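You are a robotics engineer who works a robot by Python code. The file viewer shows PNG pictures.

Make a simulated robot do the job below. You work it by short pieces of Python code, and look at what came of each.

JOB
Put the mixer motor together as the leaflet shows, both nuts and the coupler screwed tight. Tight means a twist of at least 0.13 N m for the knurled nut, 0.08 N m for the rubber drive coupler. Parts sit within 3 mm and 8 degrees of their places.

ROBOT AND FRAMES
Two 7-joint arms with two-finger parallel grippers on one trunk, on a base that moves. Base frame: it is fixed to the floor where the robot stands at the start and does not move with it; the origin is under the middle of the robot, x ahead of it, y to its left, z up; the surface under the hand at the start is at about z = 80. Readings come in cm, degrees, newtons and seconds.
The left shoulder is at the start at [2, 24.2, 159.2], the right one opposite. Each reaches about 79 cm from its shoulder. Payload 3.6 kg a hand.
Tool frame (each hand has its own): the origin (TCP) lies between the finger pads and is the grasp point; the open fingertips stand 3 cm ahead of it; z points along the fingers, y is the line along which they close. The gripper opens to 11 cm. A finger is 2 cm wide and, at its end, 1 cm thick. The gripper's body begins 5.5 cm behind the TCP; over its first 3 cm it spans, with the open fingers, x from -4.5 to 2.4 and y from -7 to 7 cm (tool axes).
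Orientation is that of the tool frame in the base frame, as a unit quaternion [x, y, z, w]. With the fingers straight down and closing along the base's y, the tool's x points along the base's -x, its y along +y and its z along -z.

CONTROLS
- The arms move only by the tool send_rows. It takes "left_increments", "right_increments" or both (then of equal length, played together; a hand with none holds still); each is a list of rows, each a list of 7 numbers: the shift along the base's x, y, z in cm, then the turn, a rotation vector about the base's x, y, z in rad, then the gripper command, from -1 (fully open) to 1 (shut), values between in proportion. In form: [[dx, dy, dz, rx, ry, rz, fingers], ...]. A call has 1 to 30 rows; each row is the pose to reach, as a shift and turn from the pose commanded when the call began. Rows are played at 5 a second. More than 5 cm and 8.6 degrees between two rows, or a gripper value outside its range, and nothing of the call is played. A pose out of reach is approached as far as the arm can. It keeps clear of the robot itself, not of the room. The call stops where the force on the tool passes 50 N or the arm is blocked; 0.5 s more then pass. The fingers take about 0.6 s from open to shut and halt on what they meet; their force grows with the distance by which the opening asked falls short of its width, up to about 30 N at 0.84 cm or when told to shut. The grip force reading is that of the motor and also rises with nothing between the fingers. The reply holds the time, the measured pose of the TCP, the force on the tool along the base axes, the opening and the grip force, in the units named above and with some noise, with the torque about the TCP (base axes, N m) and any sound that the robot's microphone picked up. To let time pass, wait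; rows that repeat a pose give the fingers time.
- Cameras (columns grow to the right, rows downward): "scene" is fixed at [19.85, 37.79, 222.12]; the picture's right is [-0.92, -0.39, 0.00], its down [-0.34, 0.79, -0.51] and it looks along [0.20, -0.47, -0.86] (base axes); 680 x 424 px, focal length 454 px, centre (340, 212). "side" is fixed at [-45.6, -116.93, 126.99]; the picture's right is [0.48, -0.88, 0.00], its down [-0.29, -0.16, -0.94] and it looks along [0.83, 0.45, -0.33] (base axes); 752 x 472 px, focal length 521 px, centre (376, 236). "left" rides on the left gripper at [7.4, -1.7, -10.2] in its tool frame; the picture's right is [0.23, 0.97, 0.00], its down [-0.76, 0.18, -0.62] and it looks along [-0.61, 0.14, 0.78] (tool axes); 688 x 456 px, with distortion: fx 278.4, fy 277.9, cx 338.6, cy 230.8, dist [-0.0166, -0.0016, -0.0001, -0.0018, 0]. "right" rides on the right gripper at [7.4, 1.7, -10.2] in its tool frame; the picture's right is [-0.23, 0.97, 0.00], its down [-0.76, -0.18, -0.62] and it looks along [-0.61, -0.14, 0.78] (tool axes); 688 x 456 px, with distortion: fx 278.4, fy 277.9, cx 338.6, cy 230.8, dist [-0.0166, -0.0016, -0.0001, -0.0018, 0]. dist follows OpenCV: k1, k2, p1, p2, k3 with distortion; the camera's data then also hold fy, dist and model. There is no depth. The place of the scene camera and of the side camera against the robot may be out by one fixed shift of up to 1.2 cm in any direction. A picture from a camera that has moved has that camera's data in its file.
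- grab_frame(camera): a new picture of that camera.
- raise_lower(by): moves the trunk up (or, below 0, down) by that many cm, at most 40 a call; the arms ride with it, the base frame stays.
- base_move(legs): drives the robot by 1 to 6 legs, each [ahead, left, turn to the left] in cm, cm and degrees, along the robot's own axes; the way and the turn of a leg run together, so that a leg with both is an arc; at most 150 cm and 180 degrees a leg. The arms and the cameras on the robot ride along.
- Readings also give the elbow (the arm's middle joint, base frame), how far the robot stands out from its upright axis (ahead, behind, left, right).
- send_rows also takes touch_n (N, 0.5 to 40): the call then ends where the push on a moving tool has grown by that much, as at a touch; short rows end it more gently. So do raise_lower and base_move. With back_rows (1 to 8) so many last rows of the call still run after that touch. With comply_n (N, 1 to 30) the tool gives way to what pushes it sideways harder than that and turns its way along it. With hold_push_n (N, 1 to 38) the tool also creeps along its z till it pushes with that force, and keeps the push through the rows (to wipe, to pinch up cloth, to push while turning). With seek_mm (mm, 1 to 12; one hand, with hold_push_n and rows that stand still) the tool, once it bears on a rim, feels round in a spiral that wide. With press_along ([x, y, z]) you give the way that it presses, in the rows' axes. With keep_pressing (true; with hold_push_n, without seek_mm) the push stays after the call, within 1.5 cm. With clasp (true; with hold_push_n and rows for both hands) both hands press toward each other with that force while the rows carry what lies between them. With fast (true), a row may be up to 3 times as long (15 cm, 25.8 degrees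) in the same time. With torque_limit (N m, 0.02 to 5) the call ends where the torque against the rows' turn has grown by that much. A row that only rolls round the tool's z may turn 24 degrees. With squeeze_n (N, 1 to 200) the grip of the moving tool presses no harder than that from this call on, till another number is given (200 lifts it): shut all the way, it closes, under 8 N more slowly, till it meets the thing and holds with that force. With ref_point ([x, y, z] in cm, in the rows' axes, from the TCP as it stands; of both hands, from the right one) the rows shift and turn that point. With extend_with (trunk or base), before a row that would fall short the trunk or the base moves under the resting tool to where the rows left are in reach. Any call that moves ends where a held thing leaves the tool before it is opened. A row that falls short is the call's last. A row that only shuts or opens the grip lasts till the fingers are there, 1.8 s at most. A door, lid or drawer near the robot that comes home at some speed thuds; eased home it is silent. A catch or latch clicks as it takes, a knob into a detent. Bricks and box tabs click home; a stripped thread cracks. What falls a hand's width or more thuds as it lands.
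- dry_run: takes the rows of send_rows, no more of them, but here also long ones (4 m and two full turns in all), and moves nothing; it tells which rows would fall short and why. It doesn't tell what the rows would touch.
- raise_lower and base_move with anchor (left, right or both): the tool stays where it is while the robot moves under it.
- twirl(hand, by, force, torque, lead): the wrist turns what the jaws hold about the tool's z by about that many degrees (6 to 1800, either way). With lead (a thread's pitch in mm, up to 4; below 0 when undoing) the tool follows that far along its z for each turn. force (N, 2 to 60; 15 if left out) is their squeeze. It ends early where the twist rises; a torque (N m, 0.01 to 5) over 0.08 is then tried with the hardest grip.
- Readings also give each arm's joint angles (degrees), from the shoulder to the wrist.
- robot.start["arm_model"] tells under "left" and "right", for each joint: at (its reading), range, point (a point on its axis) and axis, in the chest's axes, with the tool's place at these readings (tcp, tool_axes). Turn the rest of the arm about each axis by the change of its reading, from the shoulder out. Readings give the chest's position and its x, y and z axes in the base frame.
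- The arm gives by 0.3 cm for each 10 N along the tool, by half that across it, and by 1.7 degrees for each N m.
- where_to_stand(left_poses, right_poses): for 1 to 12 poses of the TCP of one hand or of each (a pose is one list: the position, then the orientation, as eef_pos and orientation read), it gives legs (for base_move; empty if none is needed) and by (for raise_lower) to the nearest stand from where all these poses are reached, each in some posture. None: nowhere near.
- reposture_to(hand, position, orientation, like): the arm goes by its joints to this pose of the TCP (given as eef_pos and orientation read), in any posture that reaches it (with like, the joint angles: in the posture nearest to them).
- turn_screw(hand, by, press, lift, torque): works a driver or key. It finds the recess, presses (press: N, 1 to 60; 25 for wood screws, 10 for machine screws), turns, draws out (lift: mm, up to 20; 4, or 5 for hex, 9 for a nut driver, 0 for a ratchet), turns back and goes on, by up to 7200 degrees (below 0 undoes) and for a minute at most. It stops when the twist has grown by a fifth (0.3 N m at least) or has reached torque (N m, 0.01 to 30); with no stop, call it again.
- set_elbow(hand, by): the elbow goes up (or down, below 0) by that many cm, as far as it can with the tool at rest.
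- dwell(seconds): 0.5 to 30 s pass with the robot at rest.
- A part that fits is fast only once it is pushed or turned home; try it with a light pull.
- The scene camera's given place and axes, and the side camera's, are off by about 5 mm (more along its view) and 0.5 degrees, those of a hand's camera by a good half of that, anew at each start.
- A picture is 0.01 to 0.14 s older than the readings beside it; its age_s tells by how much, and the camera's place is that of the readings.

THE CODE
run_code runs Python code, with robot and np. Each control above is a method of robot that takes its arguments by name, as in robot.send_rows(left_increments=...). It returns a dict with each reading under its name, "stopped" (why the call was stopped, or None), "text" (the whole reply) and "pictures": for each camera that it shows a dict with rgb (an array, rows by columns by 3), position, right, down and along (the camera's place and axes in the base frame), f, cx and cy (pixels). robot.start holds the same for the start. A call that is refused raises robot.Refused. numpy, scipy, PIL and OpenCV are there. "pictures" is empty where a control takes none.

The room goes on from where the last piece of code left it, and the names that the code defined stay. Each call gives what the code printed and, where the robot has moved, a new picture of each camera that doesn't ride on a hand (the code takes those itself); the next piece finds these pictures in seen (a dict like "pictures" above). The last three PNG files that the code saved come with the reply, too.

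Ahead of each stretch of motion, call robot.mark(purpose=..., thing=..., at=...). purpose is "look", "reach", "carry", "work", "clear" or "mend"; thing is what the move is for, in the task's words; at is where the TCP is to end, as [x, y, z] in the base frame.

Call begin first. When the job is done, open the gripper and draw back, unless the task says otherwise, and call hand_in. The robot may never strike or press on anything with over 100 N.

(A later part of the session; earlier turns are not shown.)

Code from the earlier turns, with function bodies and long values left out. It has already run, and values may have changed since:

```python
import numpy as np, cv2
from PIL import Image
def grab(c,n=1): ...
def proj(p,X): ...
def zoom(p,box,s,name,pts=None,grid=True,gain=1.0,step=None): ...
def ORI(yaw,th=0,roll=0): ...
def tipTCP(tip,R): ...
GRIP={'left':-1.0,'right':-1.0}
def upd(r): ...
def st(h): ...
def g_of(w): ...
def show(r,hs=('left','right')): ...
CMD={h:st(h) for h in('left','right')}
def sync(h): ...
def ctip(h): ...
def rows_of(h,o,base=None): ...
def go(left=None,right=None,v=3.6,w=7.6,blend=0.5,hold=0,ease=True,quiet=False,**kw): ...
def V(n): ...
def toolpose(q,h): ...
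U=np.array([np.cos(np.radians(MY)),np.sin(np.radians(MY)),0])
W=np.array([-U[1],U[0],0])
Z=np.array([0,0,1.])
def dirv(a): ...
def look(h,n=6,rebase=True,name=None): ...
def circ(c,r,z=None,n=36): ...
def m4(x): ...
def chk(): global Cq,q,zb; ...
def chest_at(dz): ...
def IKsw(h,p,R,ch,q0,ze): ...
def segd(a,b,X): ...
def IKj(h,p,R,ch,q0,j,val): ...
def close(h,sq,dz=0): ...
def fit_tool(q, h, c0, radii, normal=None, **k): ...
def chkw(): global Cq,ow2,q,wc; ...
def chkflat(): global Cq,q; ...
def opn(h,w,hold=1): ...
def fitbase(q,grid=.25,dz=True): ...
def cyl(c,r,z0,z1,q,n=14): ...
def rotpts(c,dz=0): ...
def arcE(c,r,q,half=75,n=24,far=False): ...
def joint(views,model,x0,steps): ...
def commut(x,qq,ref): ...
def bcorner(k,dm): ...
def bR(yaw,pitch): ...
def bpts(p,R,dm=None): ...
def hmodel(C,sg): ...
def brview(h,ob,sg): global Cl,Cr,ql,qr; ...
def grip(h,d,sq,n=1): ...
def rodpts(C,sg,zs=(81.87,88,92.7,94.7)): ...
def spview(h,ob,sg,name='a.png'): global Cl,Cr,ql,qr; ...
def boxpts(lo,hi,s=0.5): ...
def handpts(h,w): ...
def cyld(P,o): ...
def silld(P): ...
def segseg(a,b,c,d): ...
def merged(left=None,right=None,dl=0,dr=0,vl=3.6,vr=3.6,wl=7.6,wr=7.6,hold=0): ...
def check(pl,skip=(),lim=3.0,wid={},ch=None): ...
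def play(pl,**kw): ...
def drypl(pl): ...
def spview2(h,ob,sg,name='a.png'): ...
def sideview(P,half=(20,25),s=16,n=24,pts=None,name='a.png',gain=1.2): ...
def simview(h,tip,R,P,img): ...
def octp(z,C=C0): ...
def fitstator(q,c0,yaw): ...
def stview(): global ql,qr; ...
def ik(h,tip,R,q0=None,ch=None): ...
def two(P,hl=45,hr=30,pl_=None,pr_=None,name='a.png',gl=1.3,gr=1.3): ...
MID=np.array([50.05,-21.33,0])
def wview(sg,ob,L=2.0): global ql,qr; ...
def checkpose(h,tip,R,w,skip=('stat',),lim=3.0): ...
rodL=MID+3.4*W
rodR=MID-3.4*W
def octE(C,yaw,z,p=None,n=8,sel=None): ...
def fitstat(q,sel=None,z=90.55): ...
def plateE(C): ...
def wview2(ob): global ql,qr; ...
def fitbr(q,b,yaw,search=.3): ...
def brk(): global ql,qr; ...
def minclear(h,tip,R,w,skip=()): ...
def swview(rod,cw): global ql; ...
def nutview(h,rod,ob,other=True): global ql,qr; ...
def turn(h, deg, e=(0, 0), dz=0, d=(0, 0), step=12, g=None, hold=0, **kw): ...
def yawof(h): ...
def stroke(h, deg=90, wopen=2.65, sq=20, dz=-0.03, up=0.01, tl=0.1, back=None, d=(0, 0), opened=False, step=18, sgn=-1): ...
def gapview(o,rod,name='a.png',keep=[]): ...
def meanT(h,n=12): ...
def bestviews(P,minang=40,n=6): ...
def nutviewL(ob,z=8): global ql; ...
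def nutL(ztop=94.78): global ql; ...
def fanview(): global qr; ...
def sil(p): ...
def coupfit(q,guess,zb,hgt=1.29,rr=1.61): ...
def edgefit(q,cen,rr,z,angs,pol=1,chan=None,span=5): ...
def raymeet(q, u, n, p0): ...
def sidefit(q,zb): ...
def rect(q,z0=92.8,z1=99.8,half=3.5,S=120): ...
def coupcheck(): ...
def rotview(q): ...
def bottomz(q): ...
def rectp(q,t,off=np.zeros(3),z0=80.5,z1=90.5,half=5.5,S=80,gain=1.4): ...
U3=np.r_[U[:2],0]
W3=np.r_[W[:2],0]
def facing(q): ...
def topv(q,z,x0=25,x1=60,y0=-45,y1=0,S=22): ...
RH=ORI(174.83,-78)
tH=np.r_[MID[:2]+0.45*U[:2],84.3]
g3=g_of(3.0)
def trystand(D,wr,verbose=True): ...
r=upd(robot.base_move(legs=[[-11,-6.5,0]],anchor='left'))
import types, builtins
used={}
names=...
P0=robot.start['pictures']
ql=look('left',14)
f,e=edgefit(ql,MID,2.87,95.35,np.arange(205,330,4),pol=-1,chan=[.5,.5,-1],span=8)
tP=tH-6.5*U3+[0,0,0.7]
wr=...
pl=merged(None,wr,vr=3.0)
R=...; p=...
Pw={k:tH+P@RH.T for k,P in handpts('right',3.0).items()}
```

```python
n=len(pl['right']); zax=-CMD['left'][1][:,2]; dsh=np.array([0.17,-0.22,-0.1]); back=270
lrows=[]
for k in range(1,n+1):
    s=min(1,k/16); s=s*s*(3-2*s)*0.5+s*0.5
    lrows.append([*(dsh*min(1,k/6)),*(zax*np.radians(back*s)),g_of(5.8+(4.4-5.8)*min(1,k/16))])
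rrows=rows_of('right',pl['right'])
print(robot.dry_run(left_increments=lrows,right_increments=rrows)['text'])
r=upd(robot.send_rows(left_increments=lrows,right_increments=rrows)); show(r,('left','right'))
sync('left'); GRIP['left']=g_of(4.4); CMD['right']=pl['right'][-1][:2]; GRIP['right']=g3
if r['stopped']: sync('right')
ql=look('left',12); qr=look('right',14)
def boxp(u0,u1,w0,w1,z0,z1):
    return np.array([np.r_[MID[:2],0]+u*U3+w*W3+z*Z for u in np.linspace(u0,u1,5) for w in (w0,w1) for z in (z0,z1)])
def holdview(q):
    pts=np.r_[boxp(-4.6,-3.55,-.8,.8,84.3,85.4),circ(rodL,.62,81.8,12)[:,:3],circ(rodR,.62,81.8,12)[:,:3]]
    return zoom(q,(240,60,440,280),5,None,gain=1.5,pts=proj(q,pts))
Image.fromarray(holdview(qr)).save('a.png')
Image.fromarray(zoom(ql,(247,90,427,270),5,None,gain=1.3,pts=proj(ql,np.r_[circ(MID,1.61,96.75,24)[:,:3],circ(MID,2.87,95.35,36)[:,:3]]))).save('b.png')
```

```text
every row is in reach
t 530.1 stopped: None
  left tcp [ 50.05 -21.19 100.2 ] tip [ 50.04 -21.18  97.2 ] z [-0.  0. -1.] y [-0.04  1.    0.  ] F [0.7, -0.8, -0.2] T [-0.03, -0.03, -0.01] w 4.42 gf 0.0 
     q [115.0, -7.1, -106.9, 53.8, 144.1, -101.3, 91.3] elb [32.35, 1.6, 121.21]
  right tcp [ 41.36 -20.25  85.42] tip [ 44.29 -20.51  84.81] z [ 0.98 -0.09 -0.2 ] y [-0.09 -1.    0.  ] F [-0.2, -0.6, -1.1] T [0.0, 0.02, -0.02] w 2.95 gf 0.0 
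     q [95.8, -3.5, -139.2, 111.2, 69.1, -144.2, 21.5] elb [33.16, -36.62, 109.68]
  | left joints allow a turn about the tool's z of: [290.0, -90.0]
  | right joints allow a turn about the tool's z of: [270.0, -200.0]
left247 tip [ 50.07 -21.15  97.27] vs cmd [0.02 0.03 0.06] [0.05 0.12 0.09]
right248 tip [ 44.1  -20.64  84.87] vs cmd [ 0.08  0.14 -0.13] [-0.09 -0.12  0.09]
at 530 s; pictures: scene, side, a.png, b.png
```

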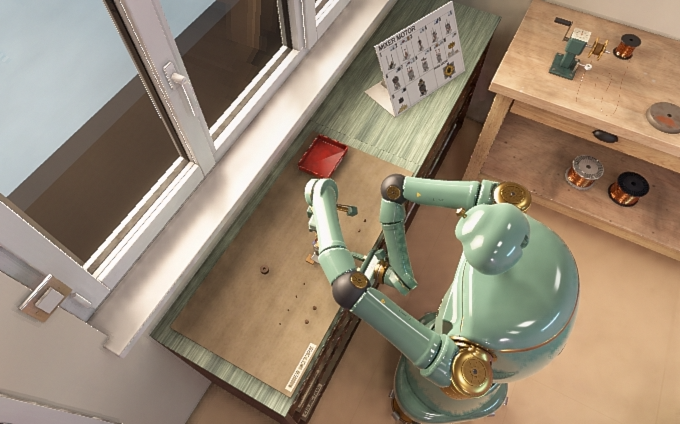

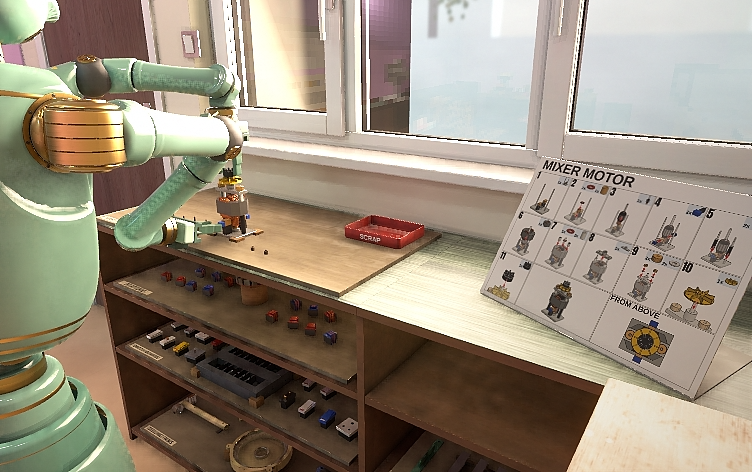

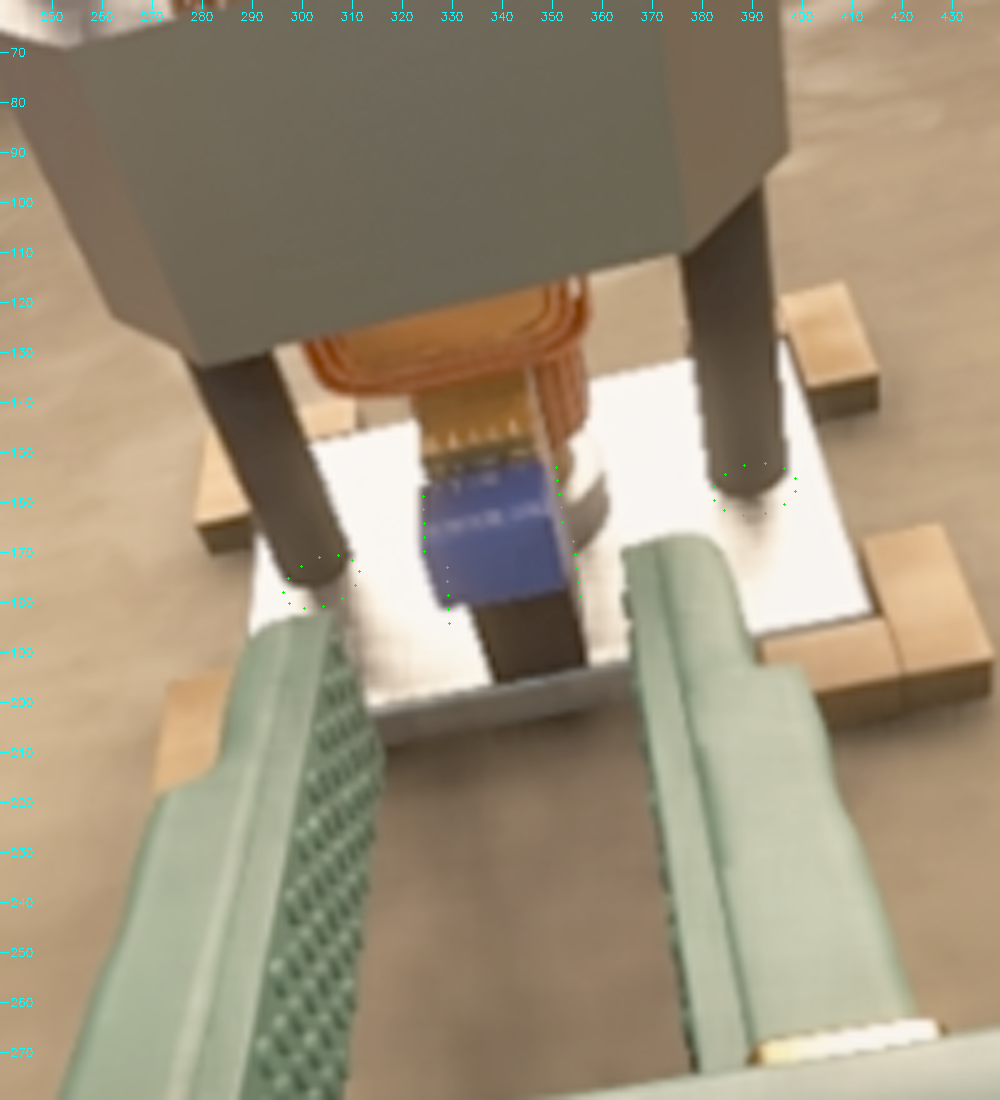

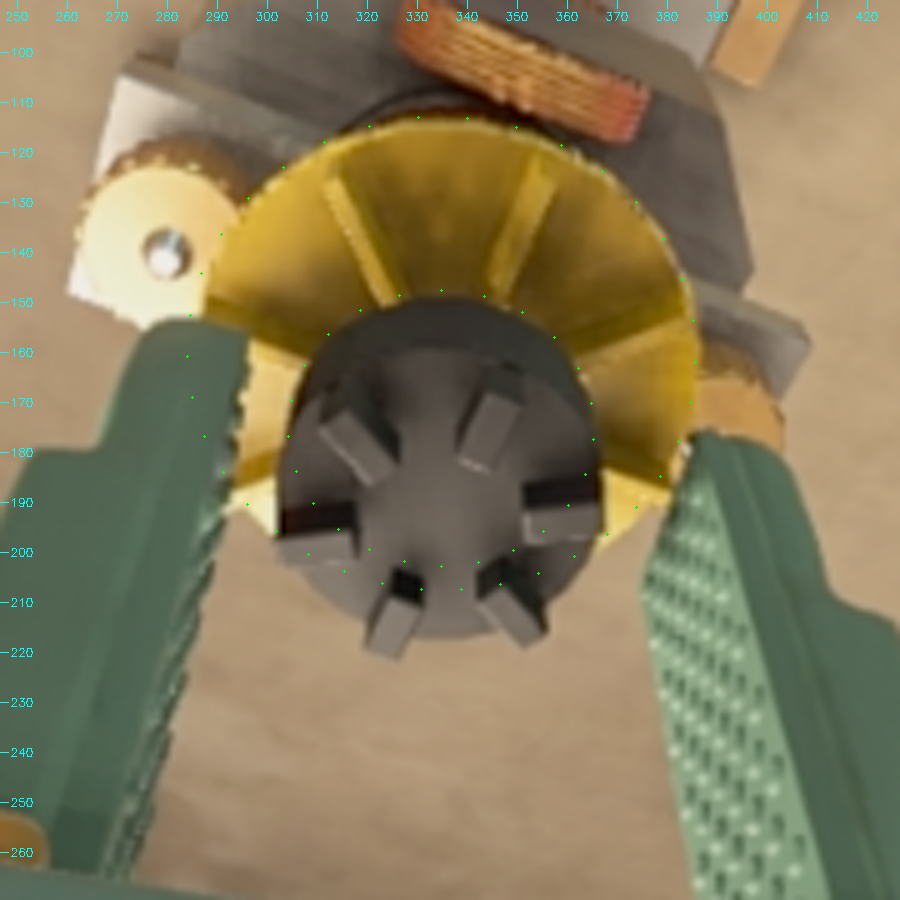

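```python
Image.fromarray(np.concatenate([rectp(qr,W3,z0=80.5,z1=88,half=4.5,S=100,gain=1.5),rectp(qr,W3,off=-2.9*U3,z0=80.5,z1=88,half=4.5,S=100,gain=1.5)],1)).save('a.png')
print('tip uw',(qr['tip'][:2]-MID[:2])@U[:2],(qr['tip'][:2]-MID[:2])@W[:2],'cam',(np.array(qr['position'])[:2]-MID[:2])@U[:2],(np.array(qr['position'])[:2]-MID[:2])@W[:2],qr['position'][2])
qs=grab('side',40); Image.fromarray(zoom(qs,(160,185,260,255),14,None,gain=1.3)).save('b.png')
```

```text
tip uw -5.9834209385302035 0.14888940274223106 cam -17.38602900515905 -1.65720219519719 95.00638480709459
at 530 s; pictures: a.png, b.png
```

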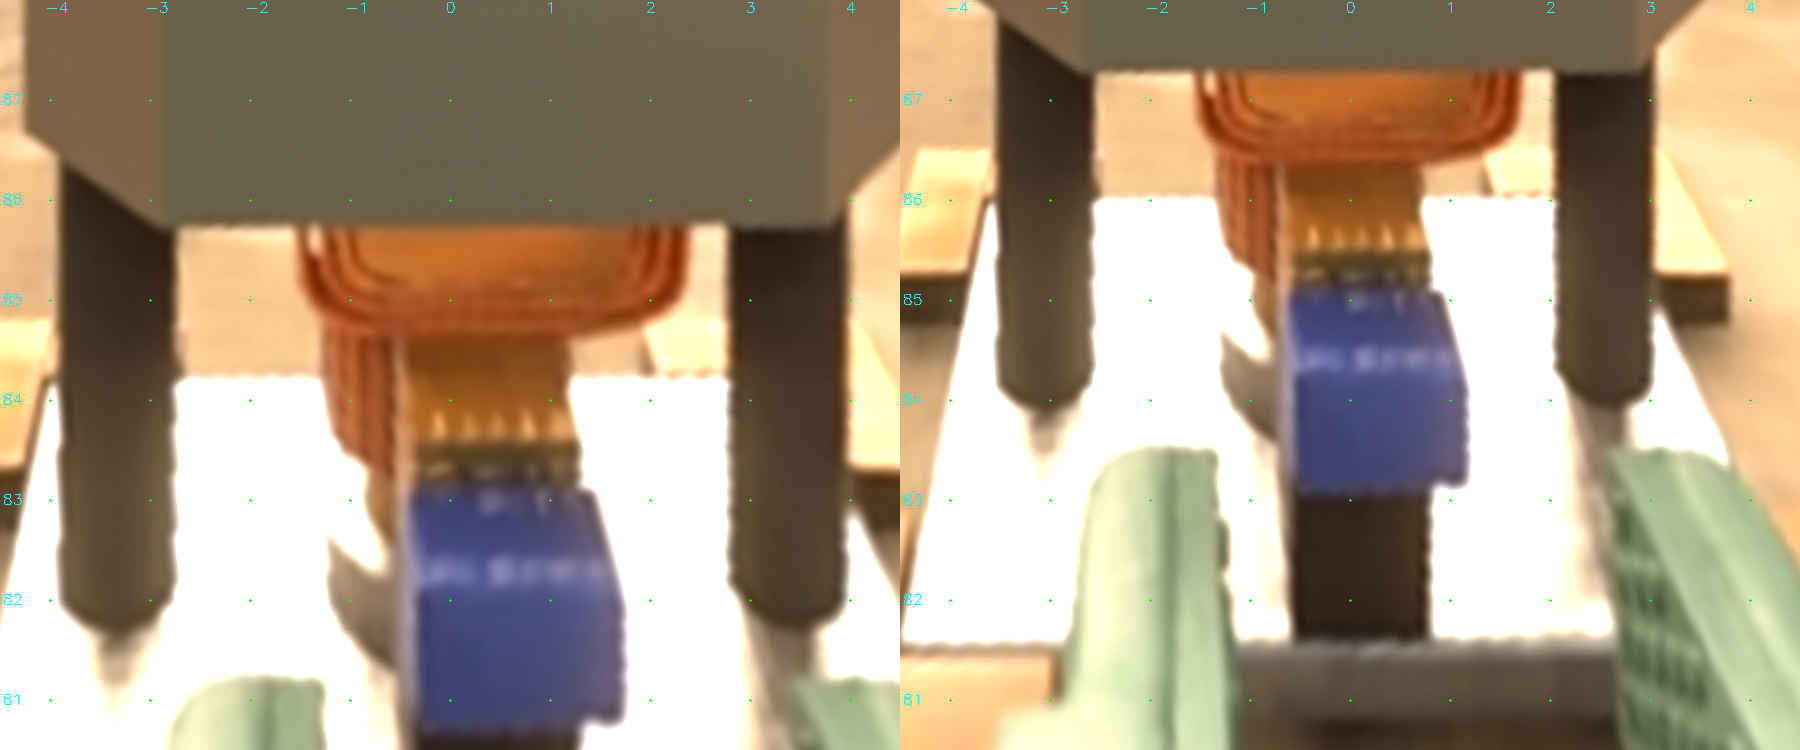

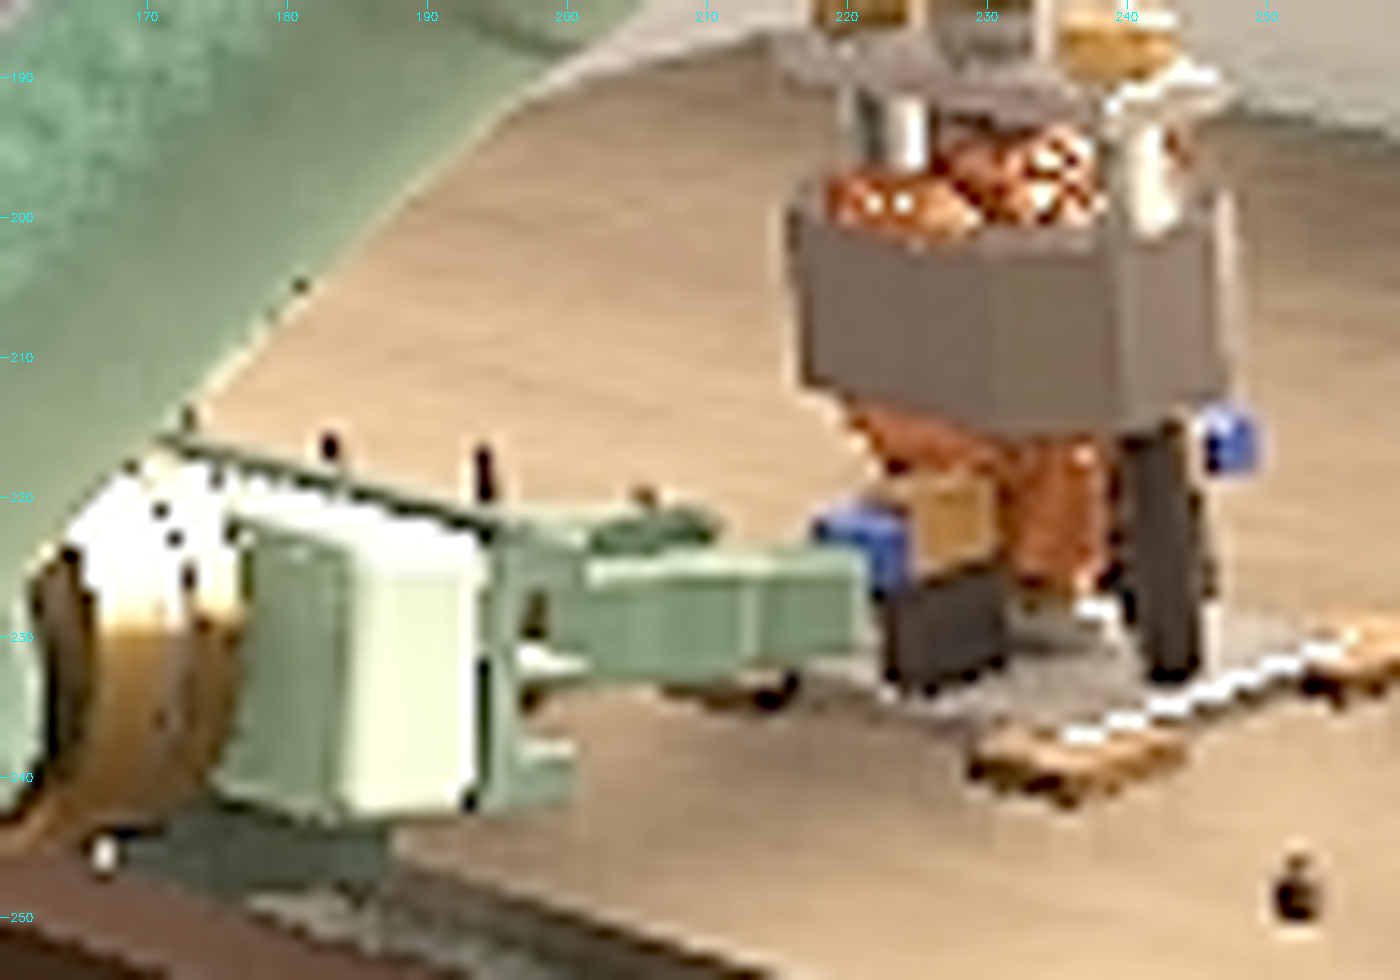

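```python
def uwz(p): return np.array([(p[:2]-MID[:2])@U[:2],(p[:2]-MID[:2])@W[:2],p[2]])
def fromuwz(u,w,z): return np.r_[MID[:2],0]+u*U3+w*W3+z*Z
Rr=CMD['right'][1]
r=go(right=[(fromuwz(-4.2,-0.02,84.45),Rr,g3),(fromuwz(-1.9,-0.02,84.4),Rr,g3)],v=0.9,touch_n=3)
qr=look('right',14); print(uwz(qr['tip']),uwz(st('right')[0]+3*st('right')[1][:,2]))
ut=uwz(qr['tip'])[0]
Image.fromarray(np.concatenate([rectp(qr,W3,z0=80.5,z1=88,half=4.5,S=100,gain=1.5),rectp(qr,W3,off=(ut+0.2)*U3,z0=80.5,z1=88,half=4.5,S=100,gain=1.5)],1)).save('a.png')
qs=grab('side',30); Image.fromarray(zoom(qs,(160,185,260,255),14,None,gain=1.3)).save('b.png')
```

```text
t 532.5 stopped: None
  right tcp [ 45.16 -20.92  84.95] tip [ 48.08 -21.18  84.33] z [ 0.97 -0.09 -0.21] y [-0.09 -1.    0.  ] F [-0.2, 0.2, 0.3] T [0.01, -0.02, -0.02] w 2.95 gf 0.0 
     q [93.3, 3.0, -135.0, 105.9, 52.7, -131.1, 4.6] elb [33.07, -39.72, 108.18]
  | right joints allow a turn about the tool's z of: [280.0, -190.0]
  err right [-0.07 -0.   -0.07] [-0.11 -0.01  0.02]
right249 tip [ 48.03 -21.23  84.41] vs cmd [-0.13 -0.05  0.01] [-0.06  0.01  0.08]
[-2.02 -0.08 84.41] [-1.97 -0.03 84.33]
at 532 s; pictures: scene, side, a.png, b.png
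```

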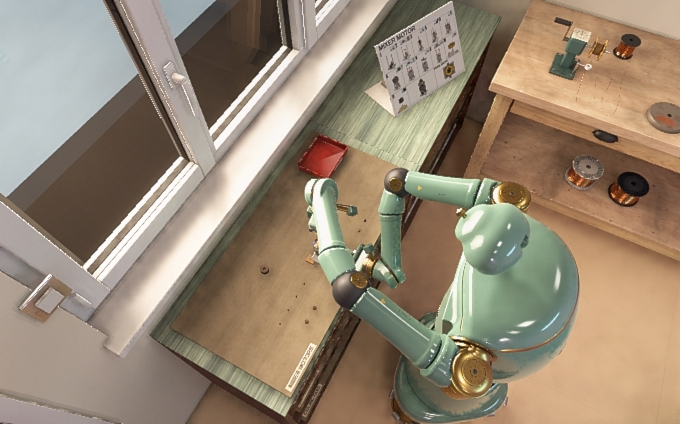

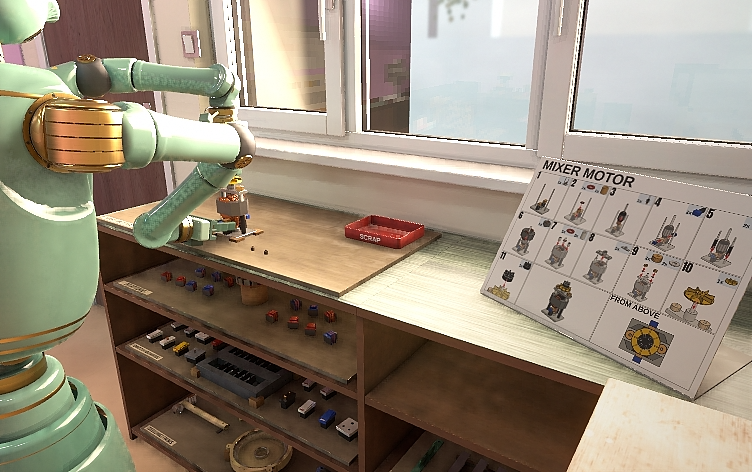

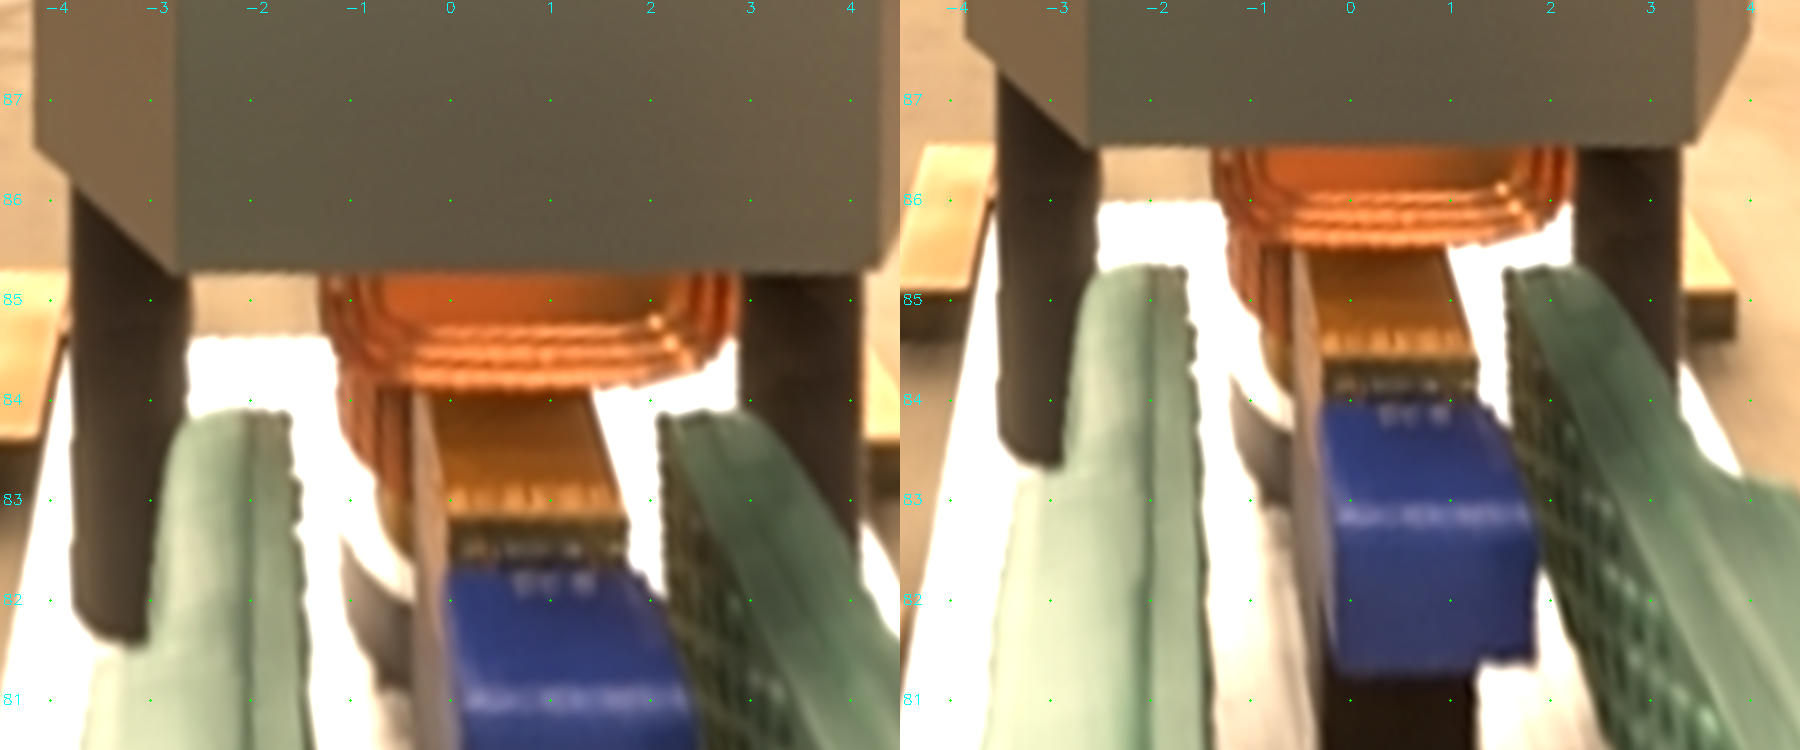

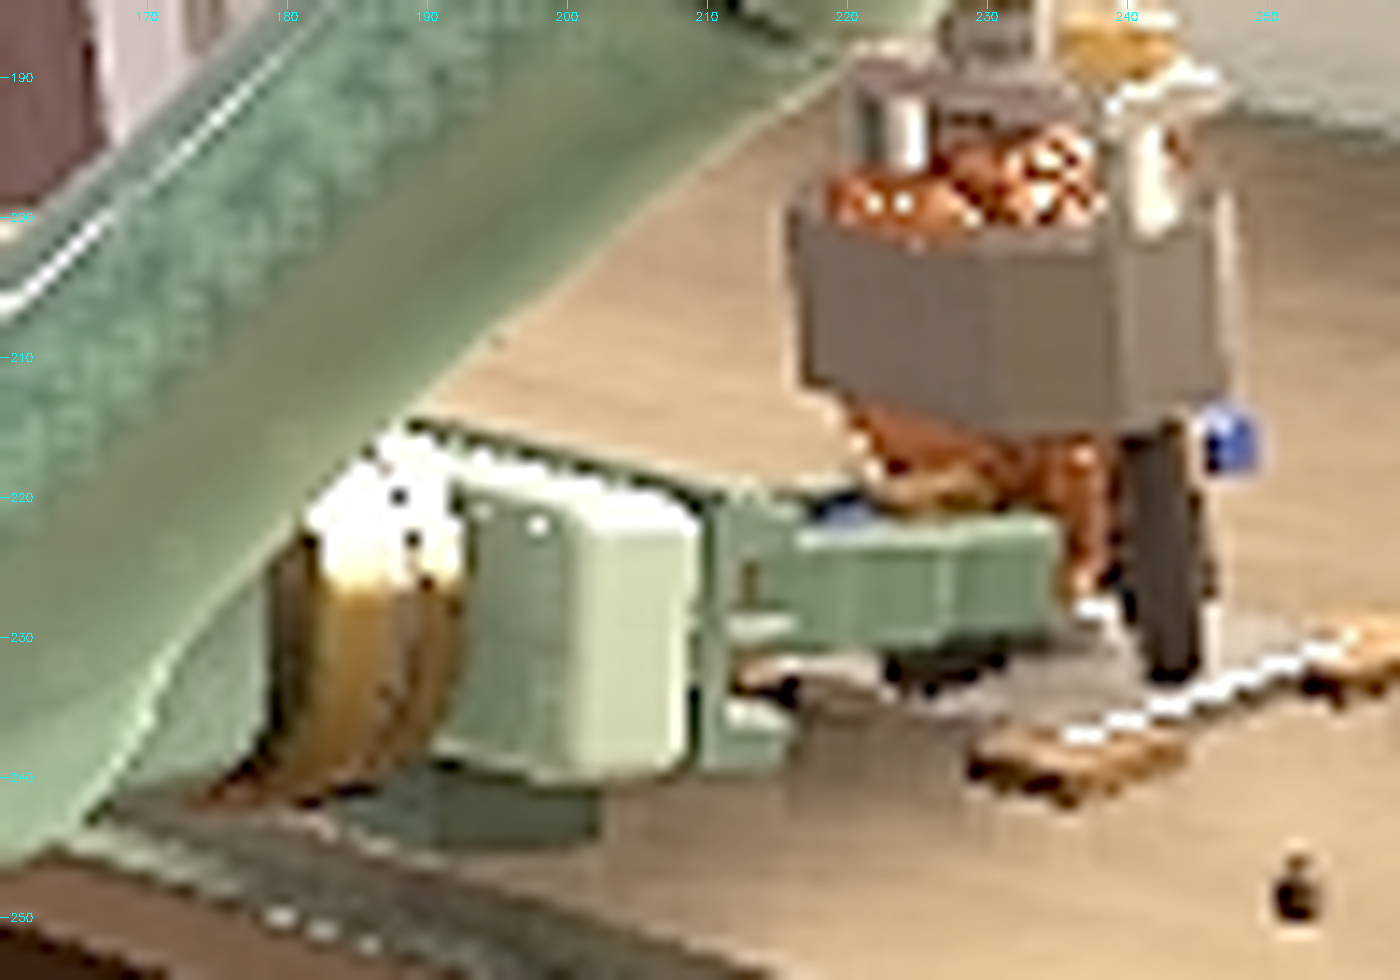

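```python
t0=ctip('right'); Rr=CMD['right'][1]
r=go(right=[(t0+0.8*U3+0.12*W3,Rr,g3),(t0+2.45*U3+0.12*W3,Rr,g3)],v=0.5,touch_n=4)
qr=look('right',14); print(uwz(qr['tip']),uwz(st('right')[0]+3*st('right')[1][:,2]))
Image.fromarray(np.concatenate([rectp(qr,W3,z0=80.5,z1=88,half=4.5,S=100,gain=1.5),rectp(qr,W3,off=-2.9*U3,z0=80.5,z1=88,half=4.5,S=100,gain=1.5)],1)).save('a.png')
qs=grab('side',30); Image.fromarray(zoom(qs,(170,185,270,255),14,None,gain=1.3)).save('b.png')
```

```text
t 534.2 stopped: None
  right tcp [ 47.71 -21.18  85.04] tip [ 50.63 -21.44  84.42] z [ 0.97 -0.09 -0.21] y [-0.09 -1.    0.  ] F [-0.4, -0.4, -0.8] T [0.01, 0.01, -0.01] w 2.95 gf 0.0 
     q [89.8, 7.6, -129.0, 102.2, 42.4, -123.6, -7.3] elb [32.76, -42.0, 106.62]
  | right joints allow a turn about the tool's z of: [280.0, -180.0]
  err right [ 0.16 -0.11  0.01] [-0.09  0.06 -0.  ]
right250 tip [ 50.5 -21.4  84.5] vs cmd [ 0.02 -0.07  0.09] [-0.08  0.05 -0.01]
[ 0.45 -0.03 84.5 ] [ 0.59 -0.06 84.42]
at 534 s; pictures: scene, side, a.png, b.png
```

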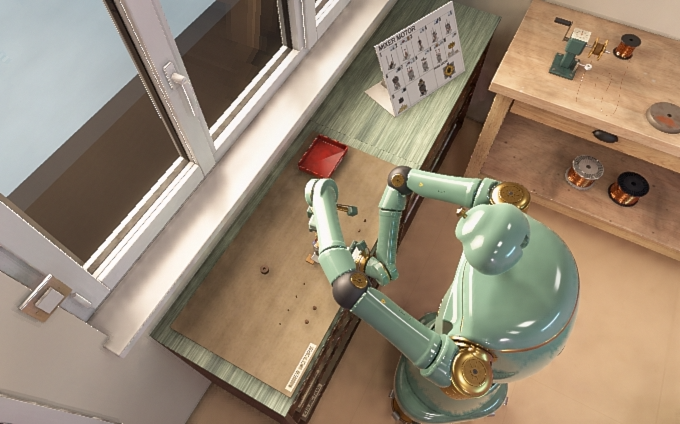

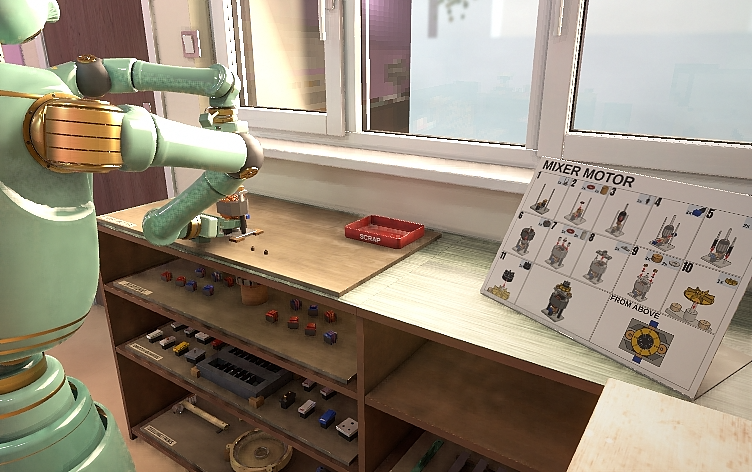

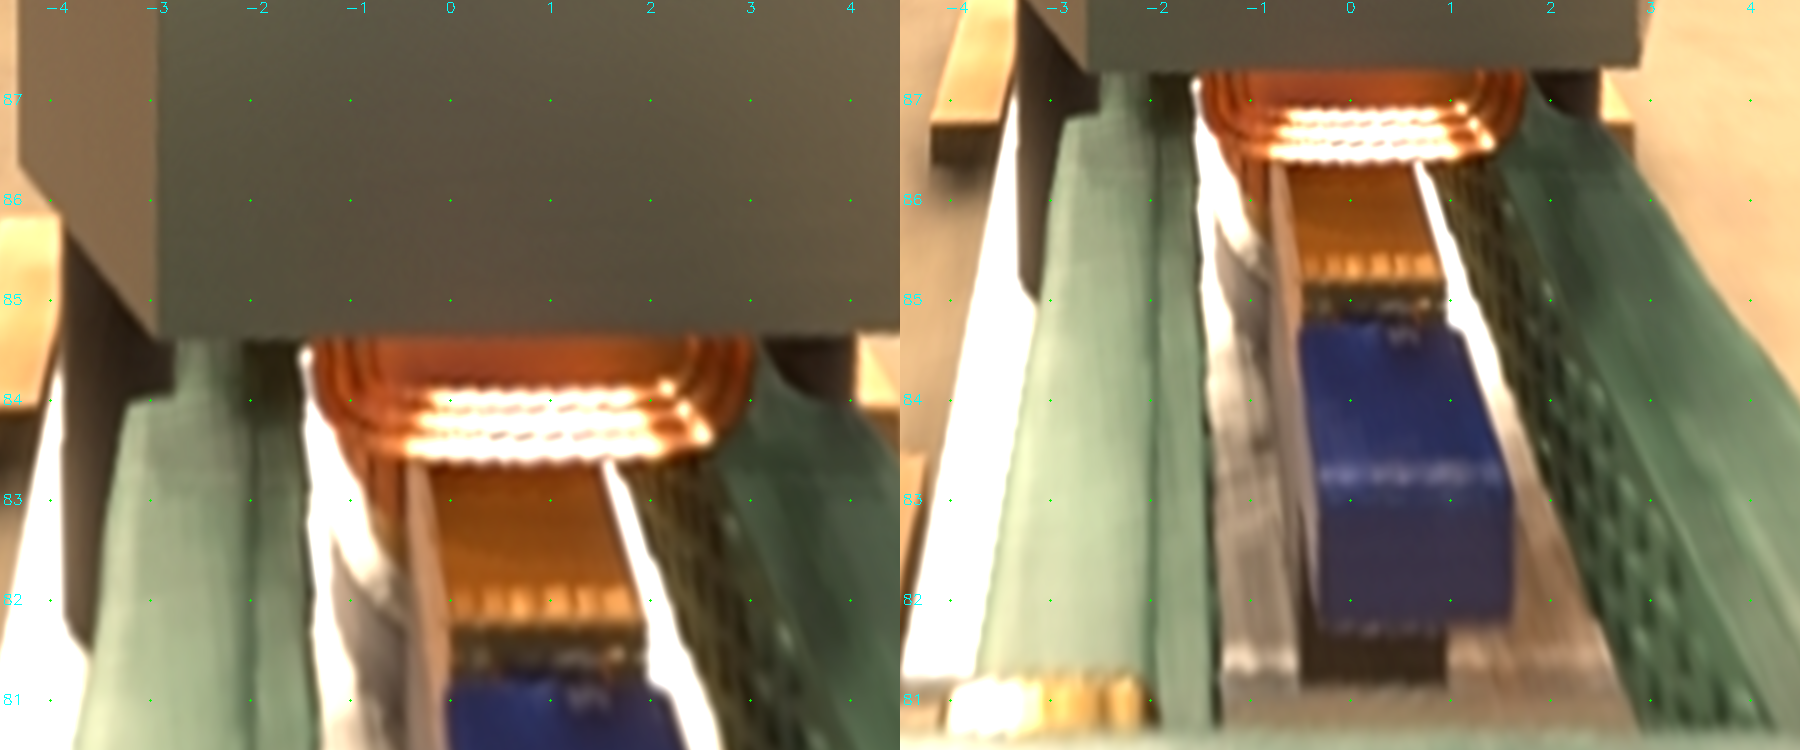

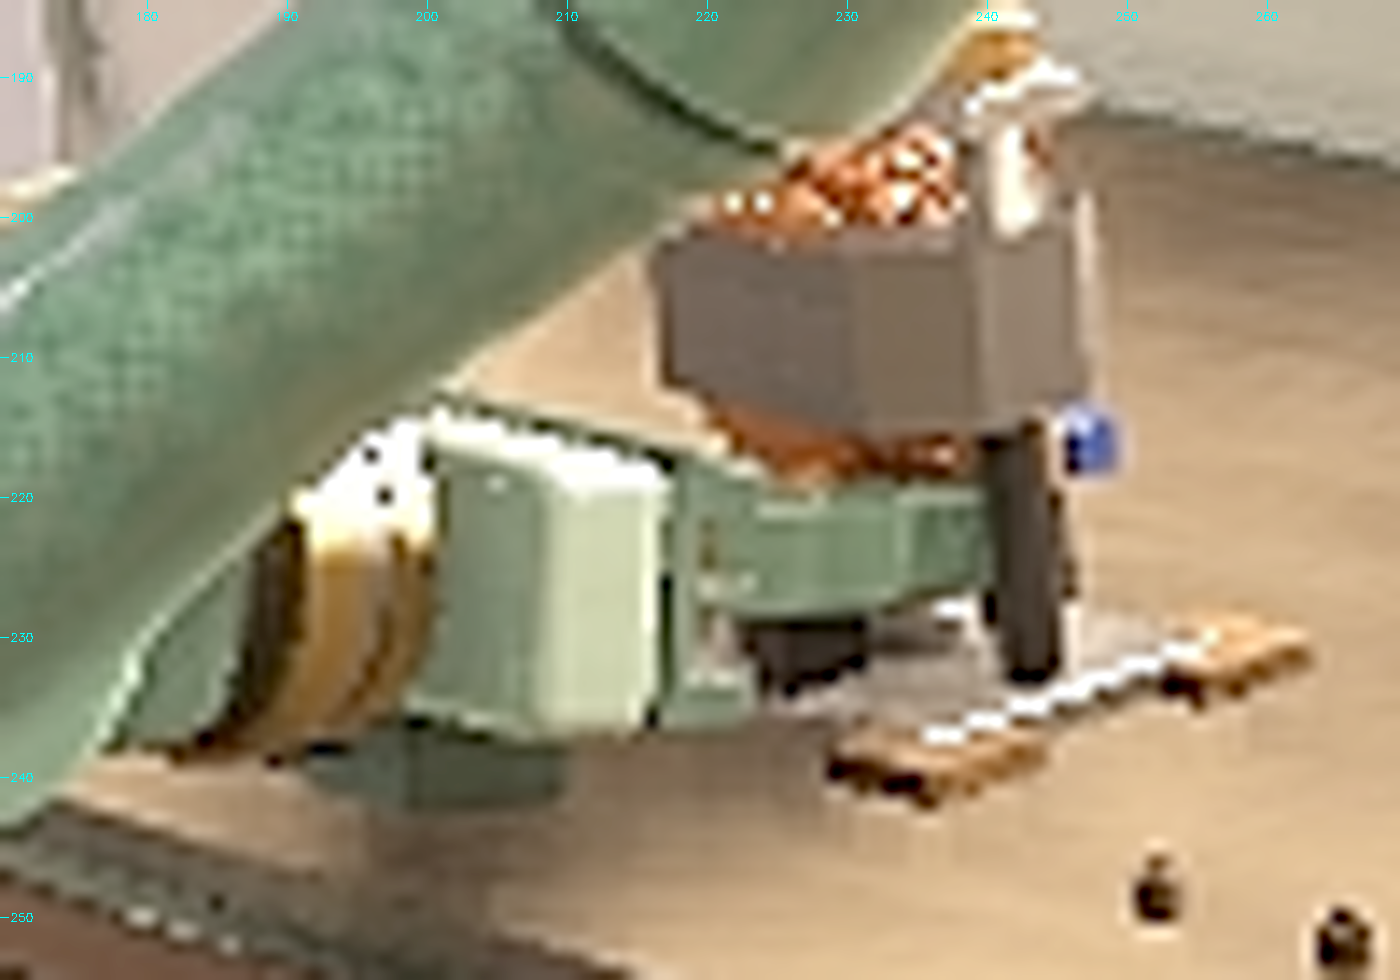

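```python
robot.mark(purpose='work',thing='rotor (held at its commutator) and rubber drive coupler (screw it tight)',at=[50.08,-21.25,100.2])
r=close('right',30)
def coupL(zb=96.75):
    global ql
    q=ql=look('left',16); yaw=yawof('left')
    f,e=edgefit(q,MID,2.87,95.35,yaw+180+np.arange(-58,59,3),pol=-1,chan=[.5,.5,-1],span=5)
    g,e2=edgefit(q,f,1.61,zb,yaw+180+np.arange(-60,61,3),pol=1,chan=[.5,.5,-1],span=5)
    d=dirv(yaw)[:2]; fe=f[:2]-f[2]*d; ge=g[:2]-g[2]*d   # near edges
    cam=np.array(q['position']); slope=np.linalg.norm(ge-cam[:2])/(cam[2]-zb)
    zest=zb-(((fe+(2.87-1.61)*d)-ge)@d)/slope
    print('fan',f,round(e,3),'coupler',g,round(e2,3),'axis in hand',(np.r_[f[:2],q['tip'][2]]-q['tip'])@q['R'],'bottom z est %.3f'%zest)
    return f,zoom(q,(267,100,407,240),6,None,gain=1.3,pts=proj(q,np.r_[circ(g,g[2],zb,24)[:,:3],circ(f,f[2],95.35,36)[:,:3]]))
f,C0v=coupL(); Image.fromarray(C0v).save('a.png')
```

```text
t 535.0 stopped: None
  right tcp [ 47.68 -21.    85.04] tip [ 50.6  -21.26  84.41] z [ 0.97 -0.09 -0.21] y [-0.09 -1.    0.  ] F [-0.4, 2.7, -0.1] T [0.03, -0.01, 0.02] w 2.4 gf 30.0 
     q [89.8, 7.6, -128.9, 102.2, 42.5, -123.5, -7.3] elb [32.98, -42.0, 106.85]
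  | right joints allow a turn about the tool's z of: [280.0, -180.0]
left251 tip [ 50.08 -21.12  97.25] vs cmd [ 0.02  0.03 -0.01] [0.02 0.1  0.07]
fan [ 50.03 -21.37   2.85] 0.008 coupler [ 50.17 -21.35   1.65] 0.008 axis in hand [ 0.07 -0.25 -0.  ] bottom z est 96.966
at 535 s; pictures: scene, side, a.png
```

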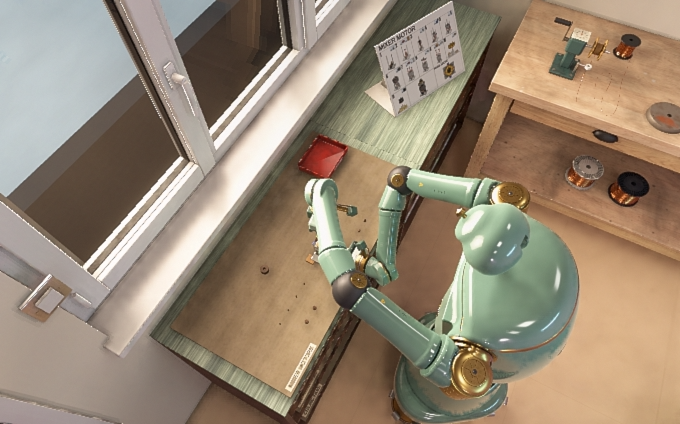

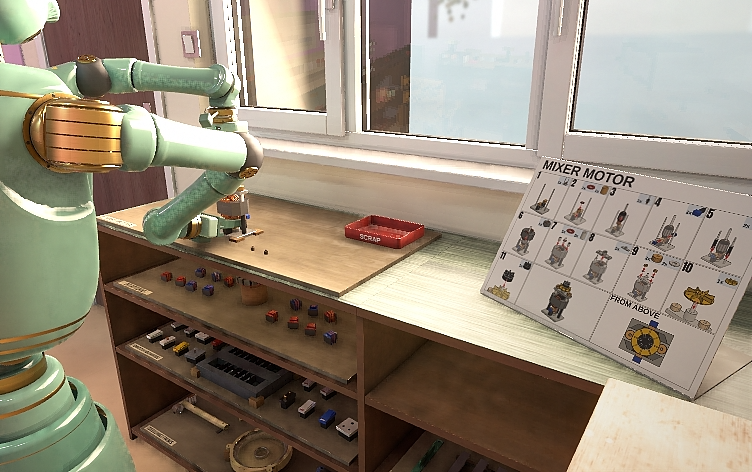

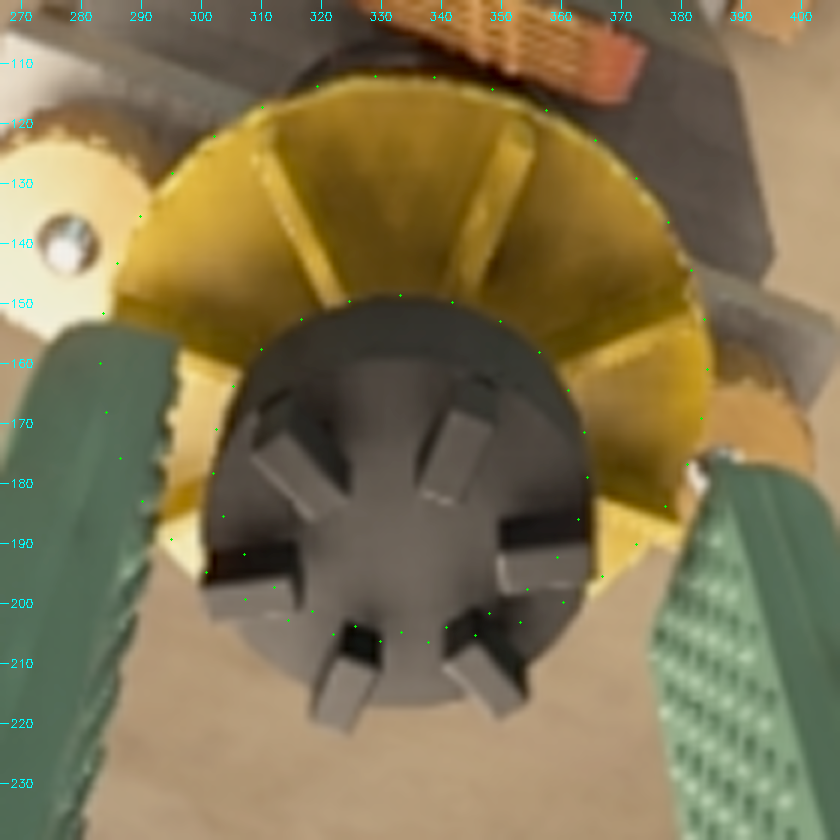

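```python
zax=-CMD['left'][1][:,2]
print(robot.dry_run(left_increments=[[0,-0.2,0,*(-zax*np.radians(a)),1.0] for a in range(20,280,20)])['text'])
r=stroke('left',deg=260,back=0,opened=True,d=(-0.02,-0.2),up=0.05,dz=-0.08,wopen=4.4,sq=20,tl=0.1,step=20)
print('right F',r['right_contact_force'],'T',r['right_torque'],'w',r['right_gripper_width'],r['right_gripper_force'],r.get('sound'))
f,C1v=coupL(); Image.fromarray(np.concatenate([C0v,C1v],1)).save('a.png')
```

```text
every row is in reach
back t535.8 w3.16 F[-0.4, 0.8, -0.7] T[0.04, 0.08, 0.0] None | turn t 538.8 pos [49.87, -21.49, 100.14] w 3.16 F [3.6, -1.9, 1.1] T [0.04, -0.05, 0.04] yaw 103 None
right F [-2.0, 3.3, -0.1] T [0.04, -0.14, -0.07] w 2.4 29.9 None
left252 tip [ 50.08 -21.2   97.12] vs cmd [ 0.02  0.13 -0.1 ] [ 0.07 -0.6   0.21]
fan [ 49.99 -21.19   2.85] 0.021 coupler [ 50.11 -21.23   1.61] 0.004 axis in hand [-0.03  0.09 -0.  ] bottom z est 96.552
at 539 s; pictures: scene, side, a.png
```

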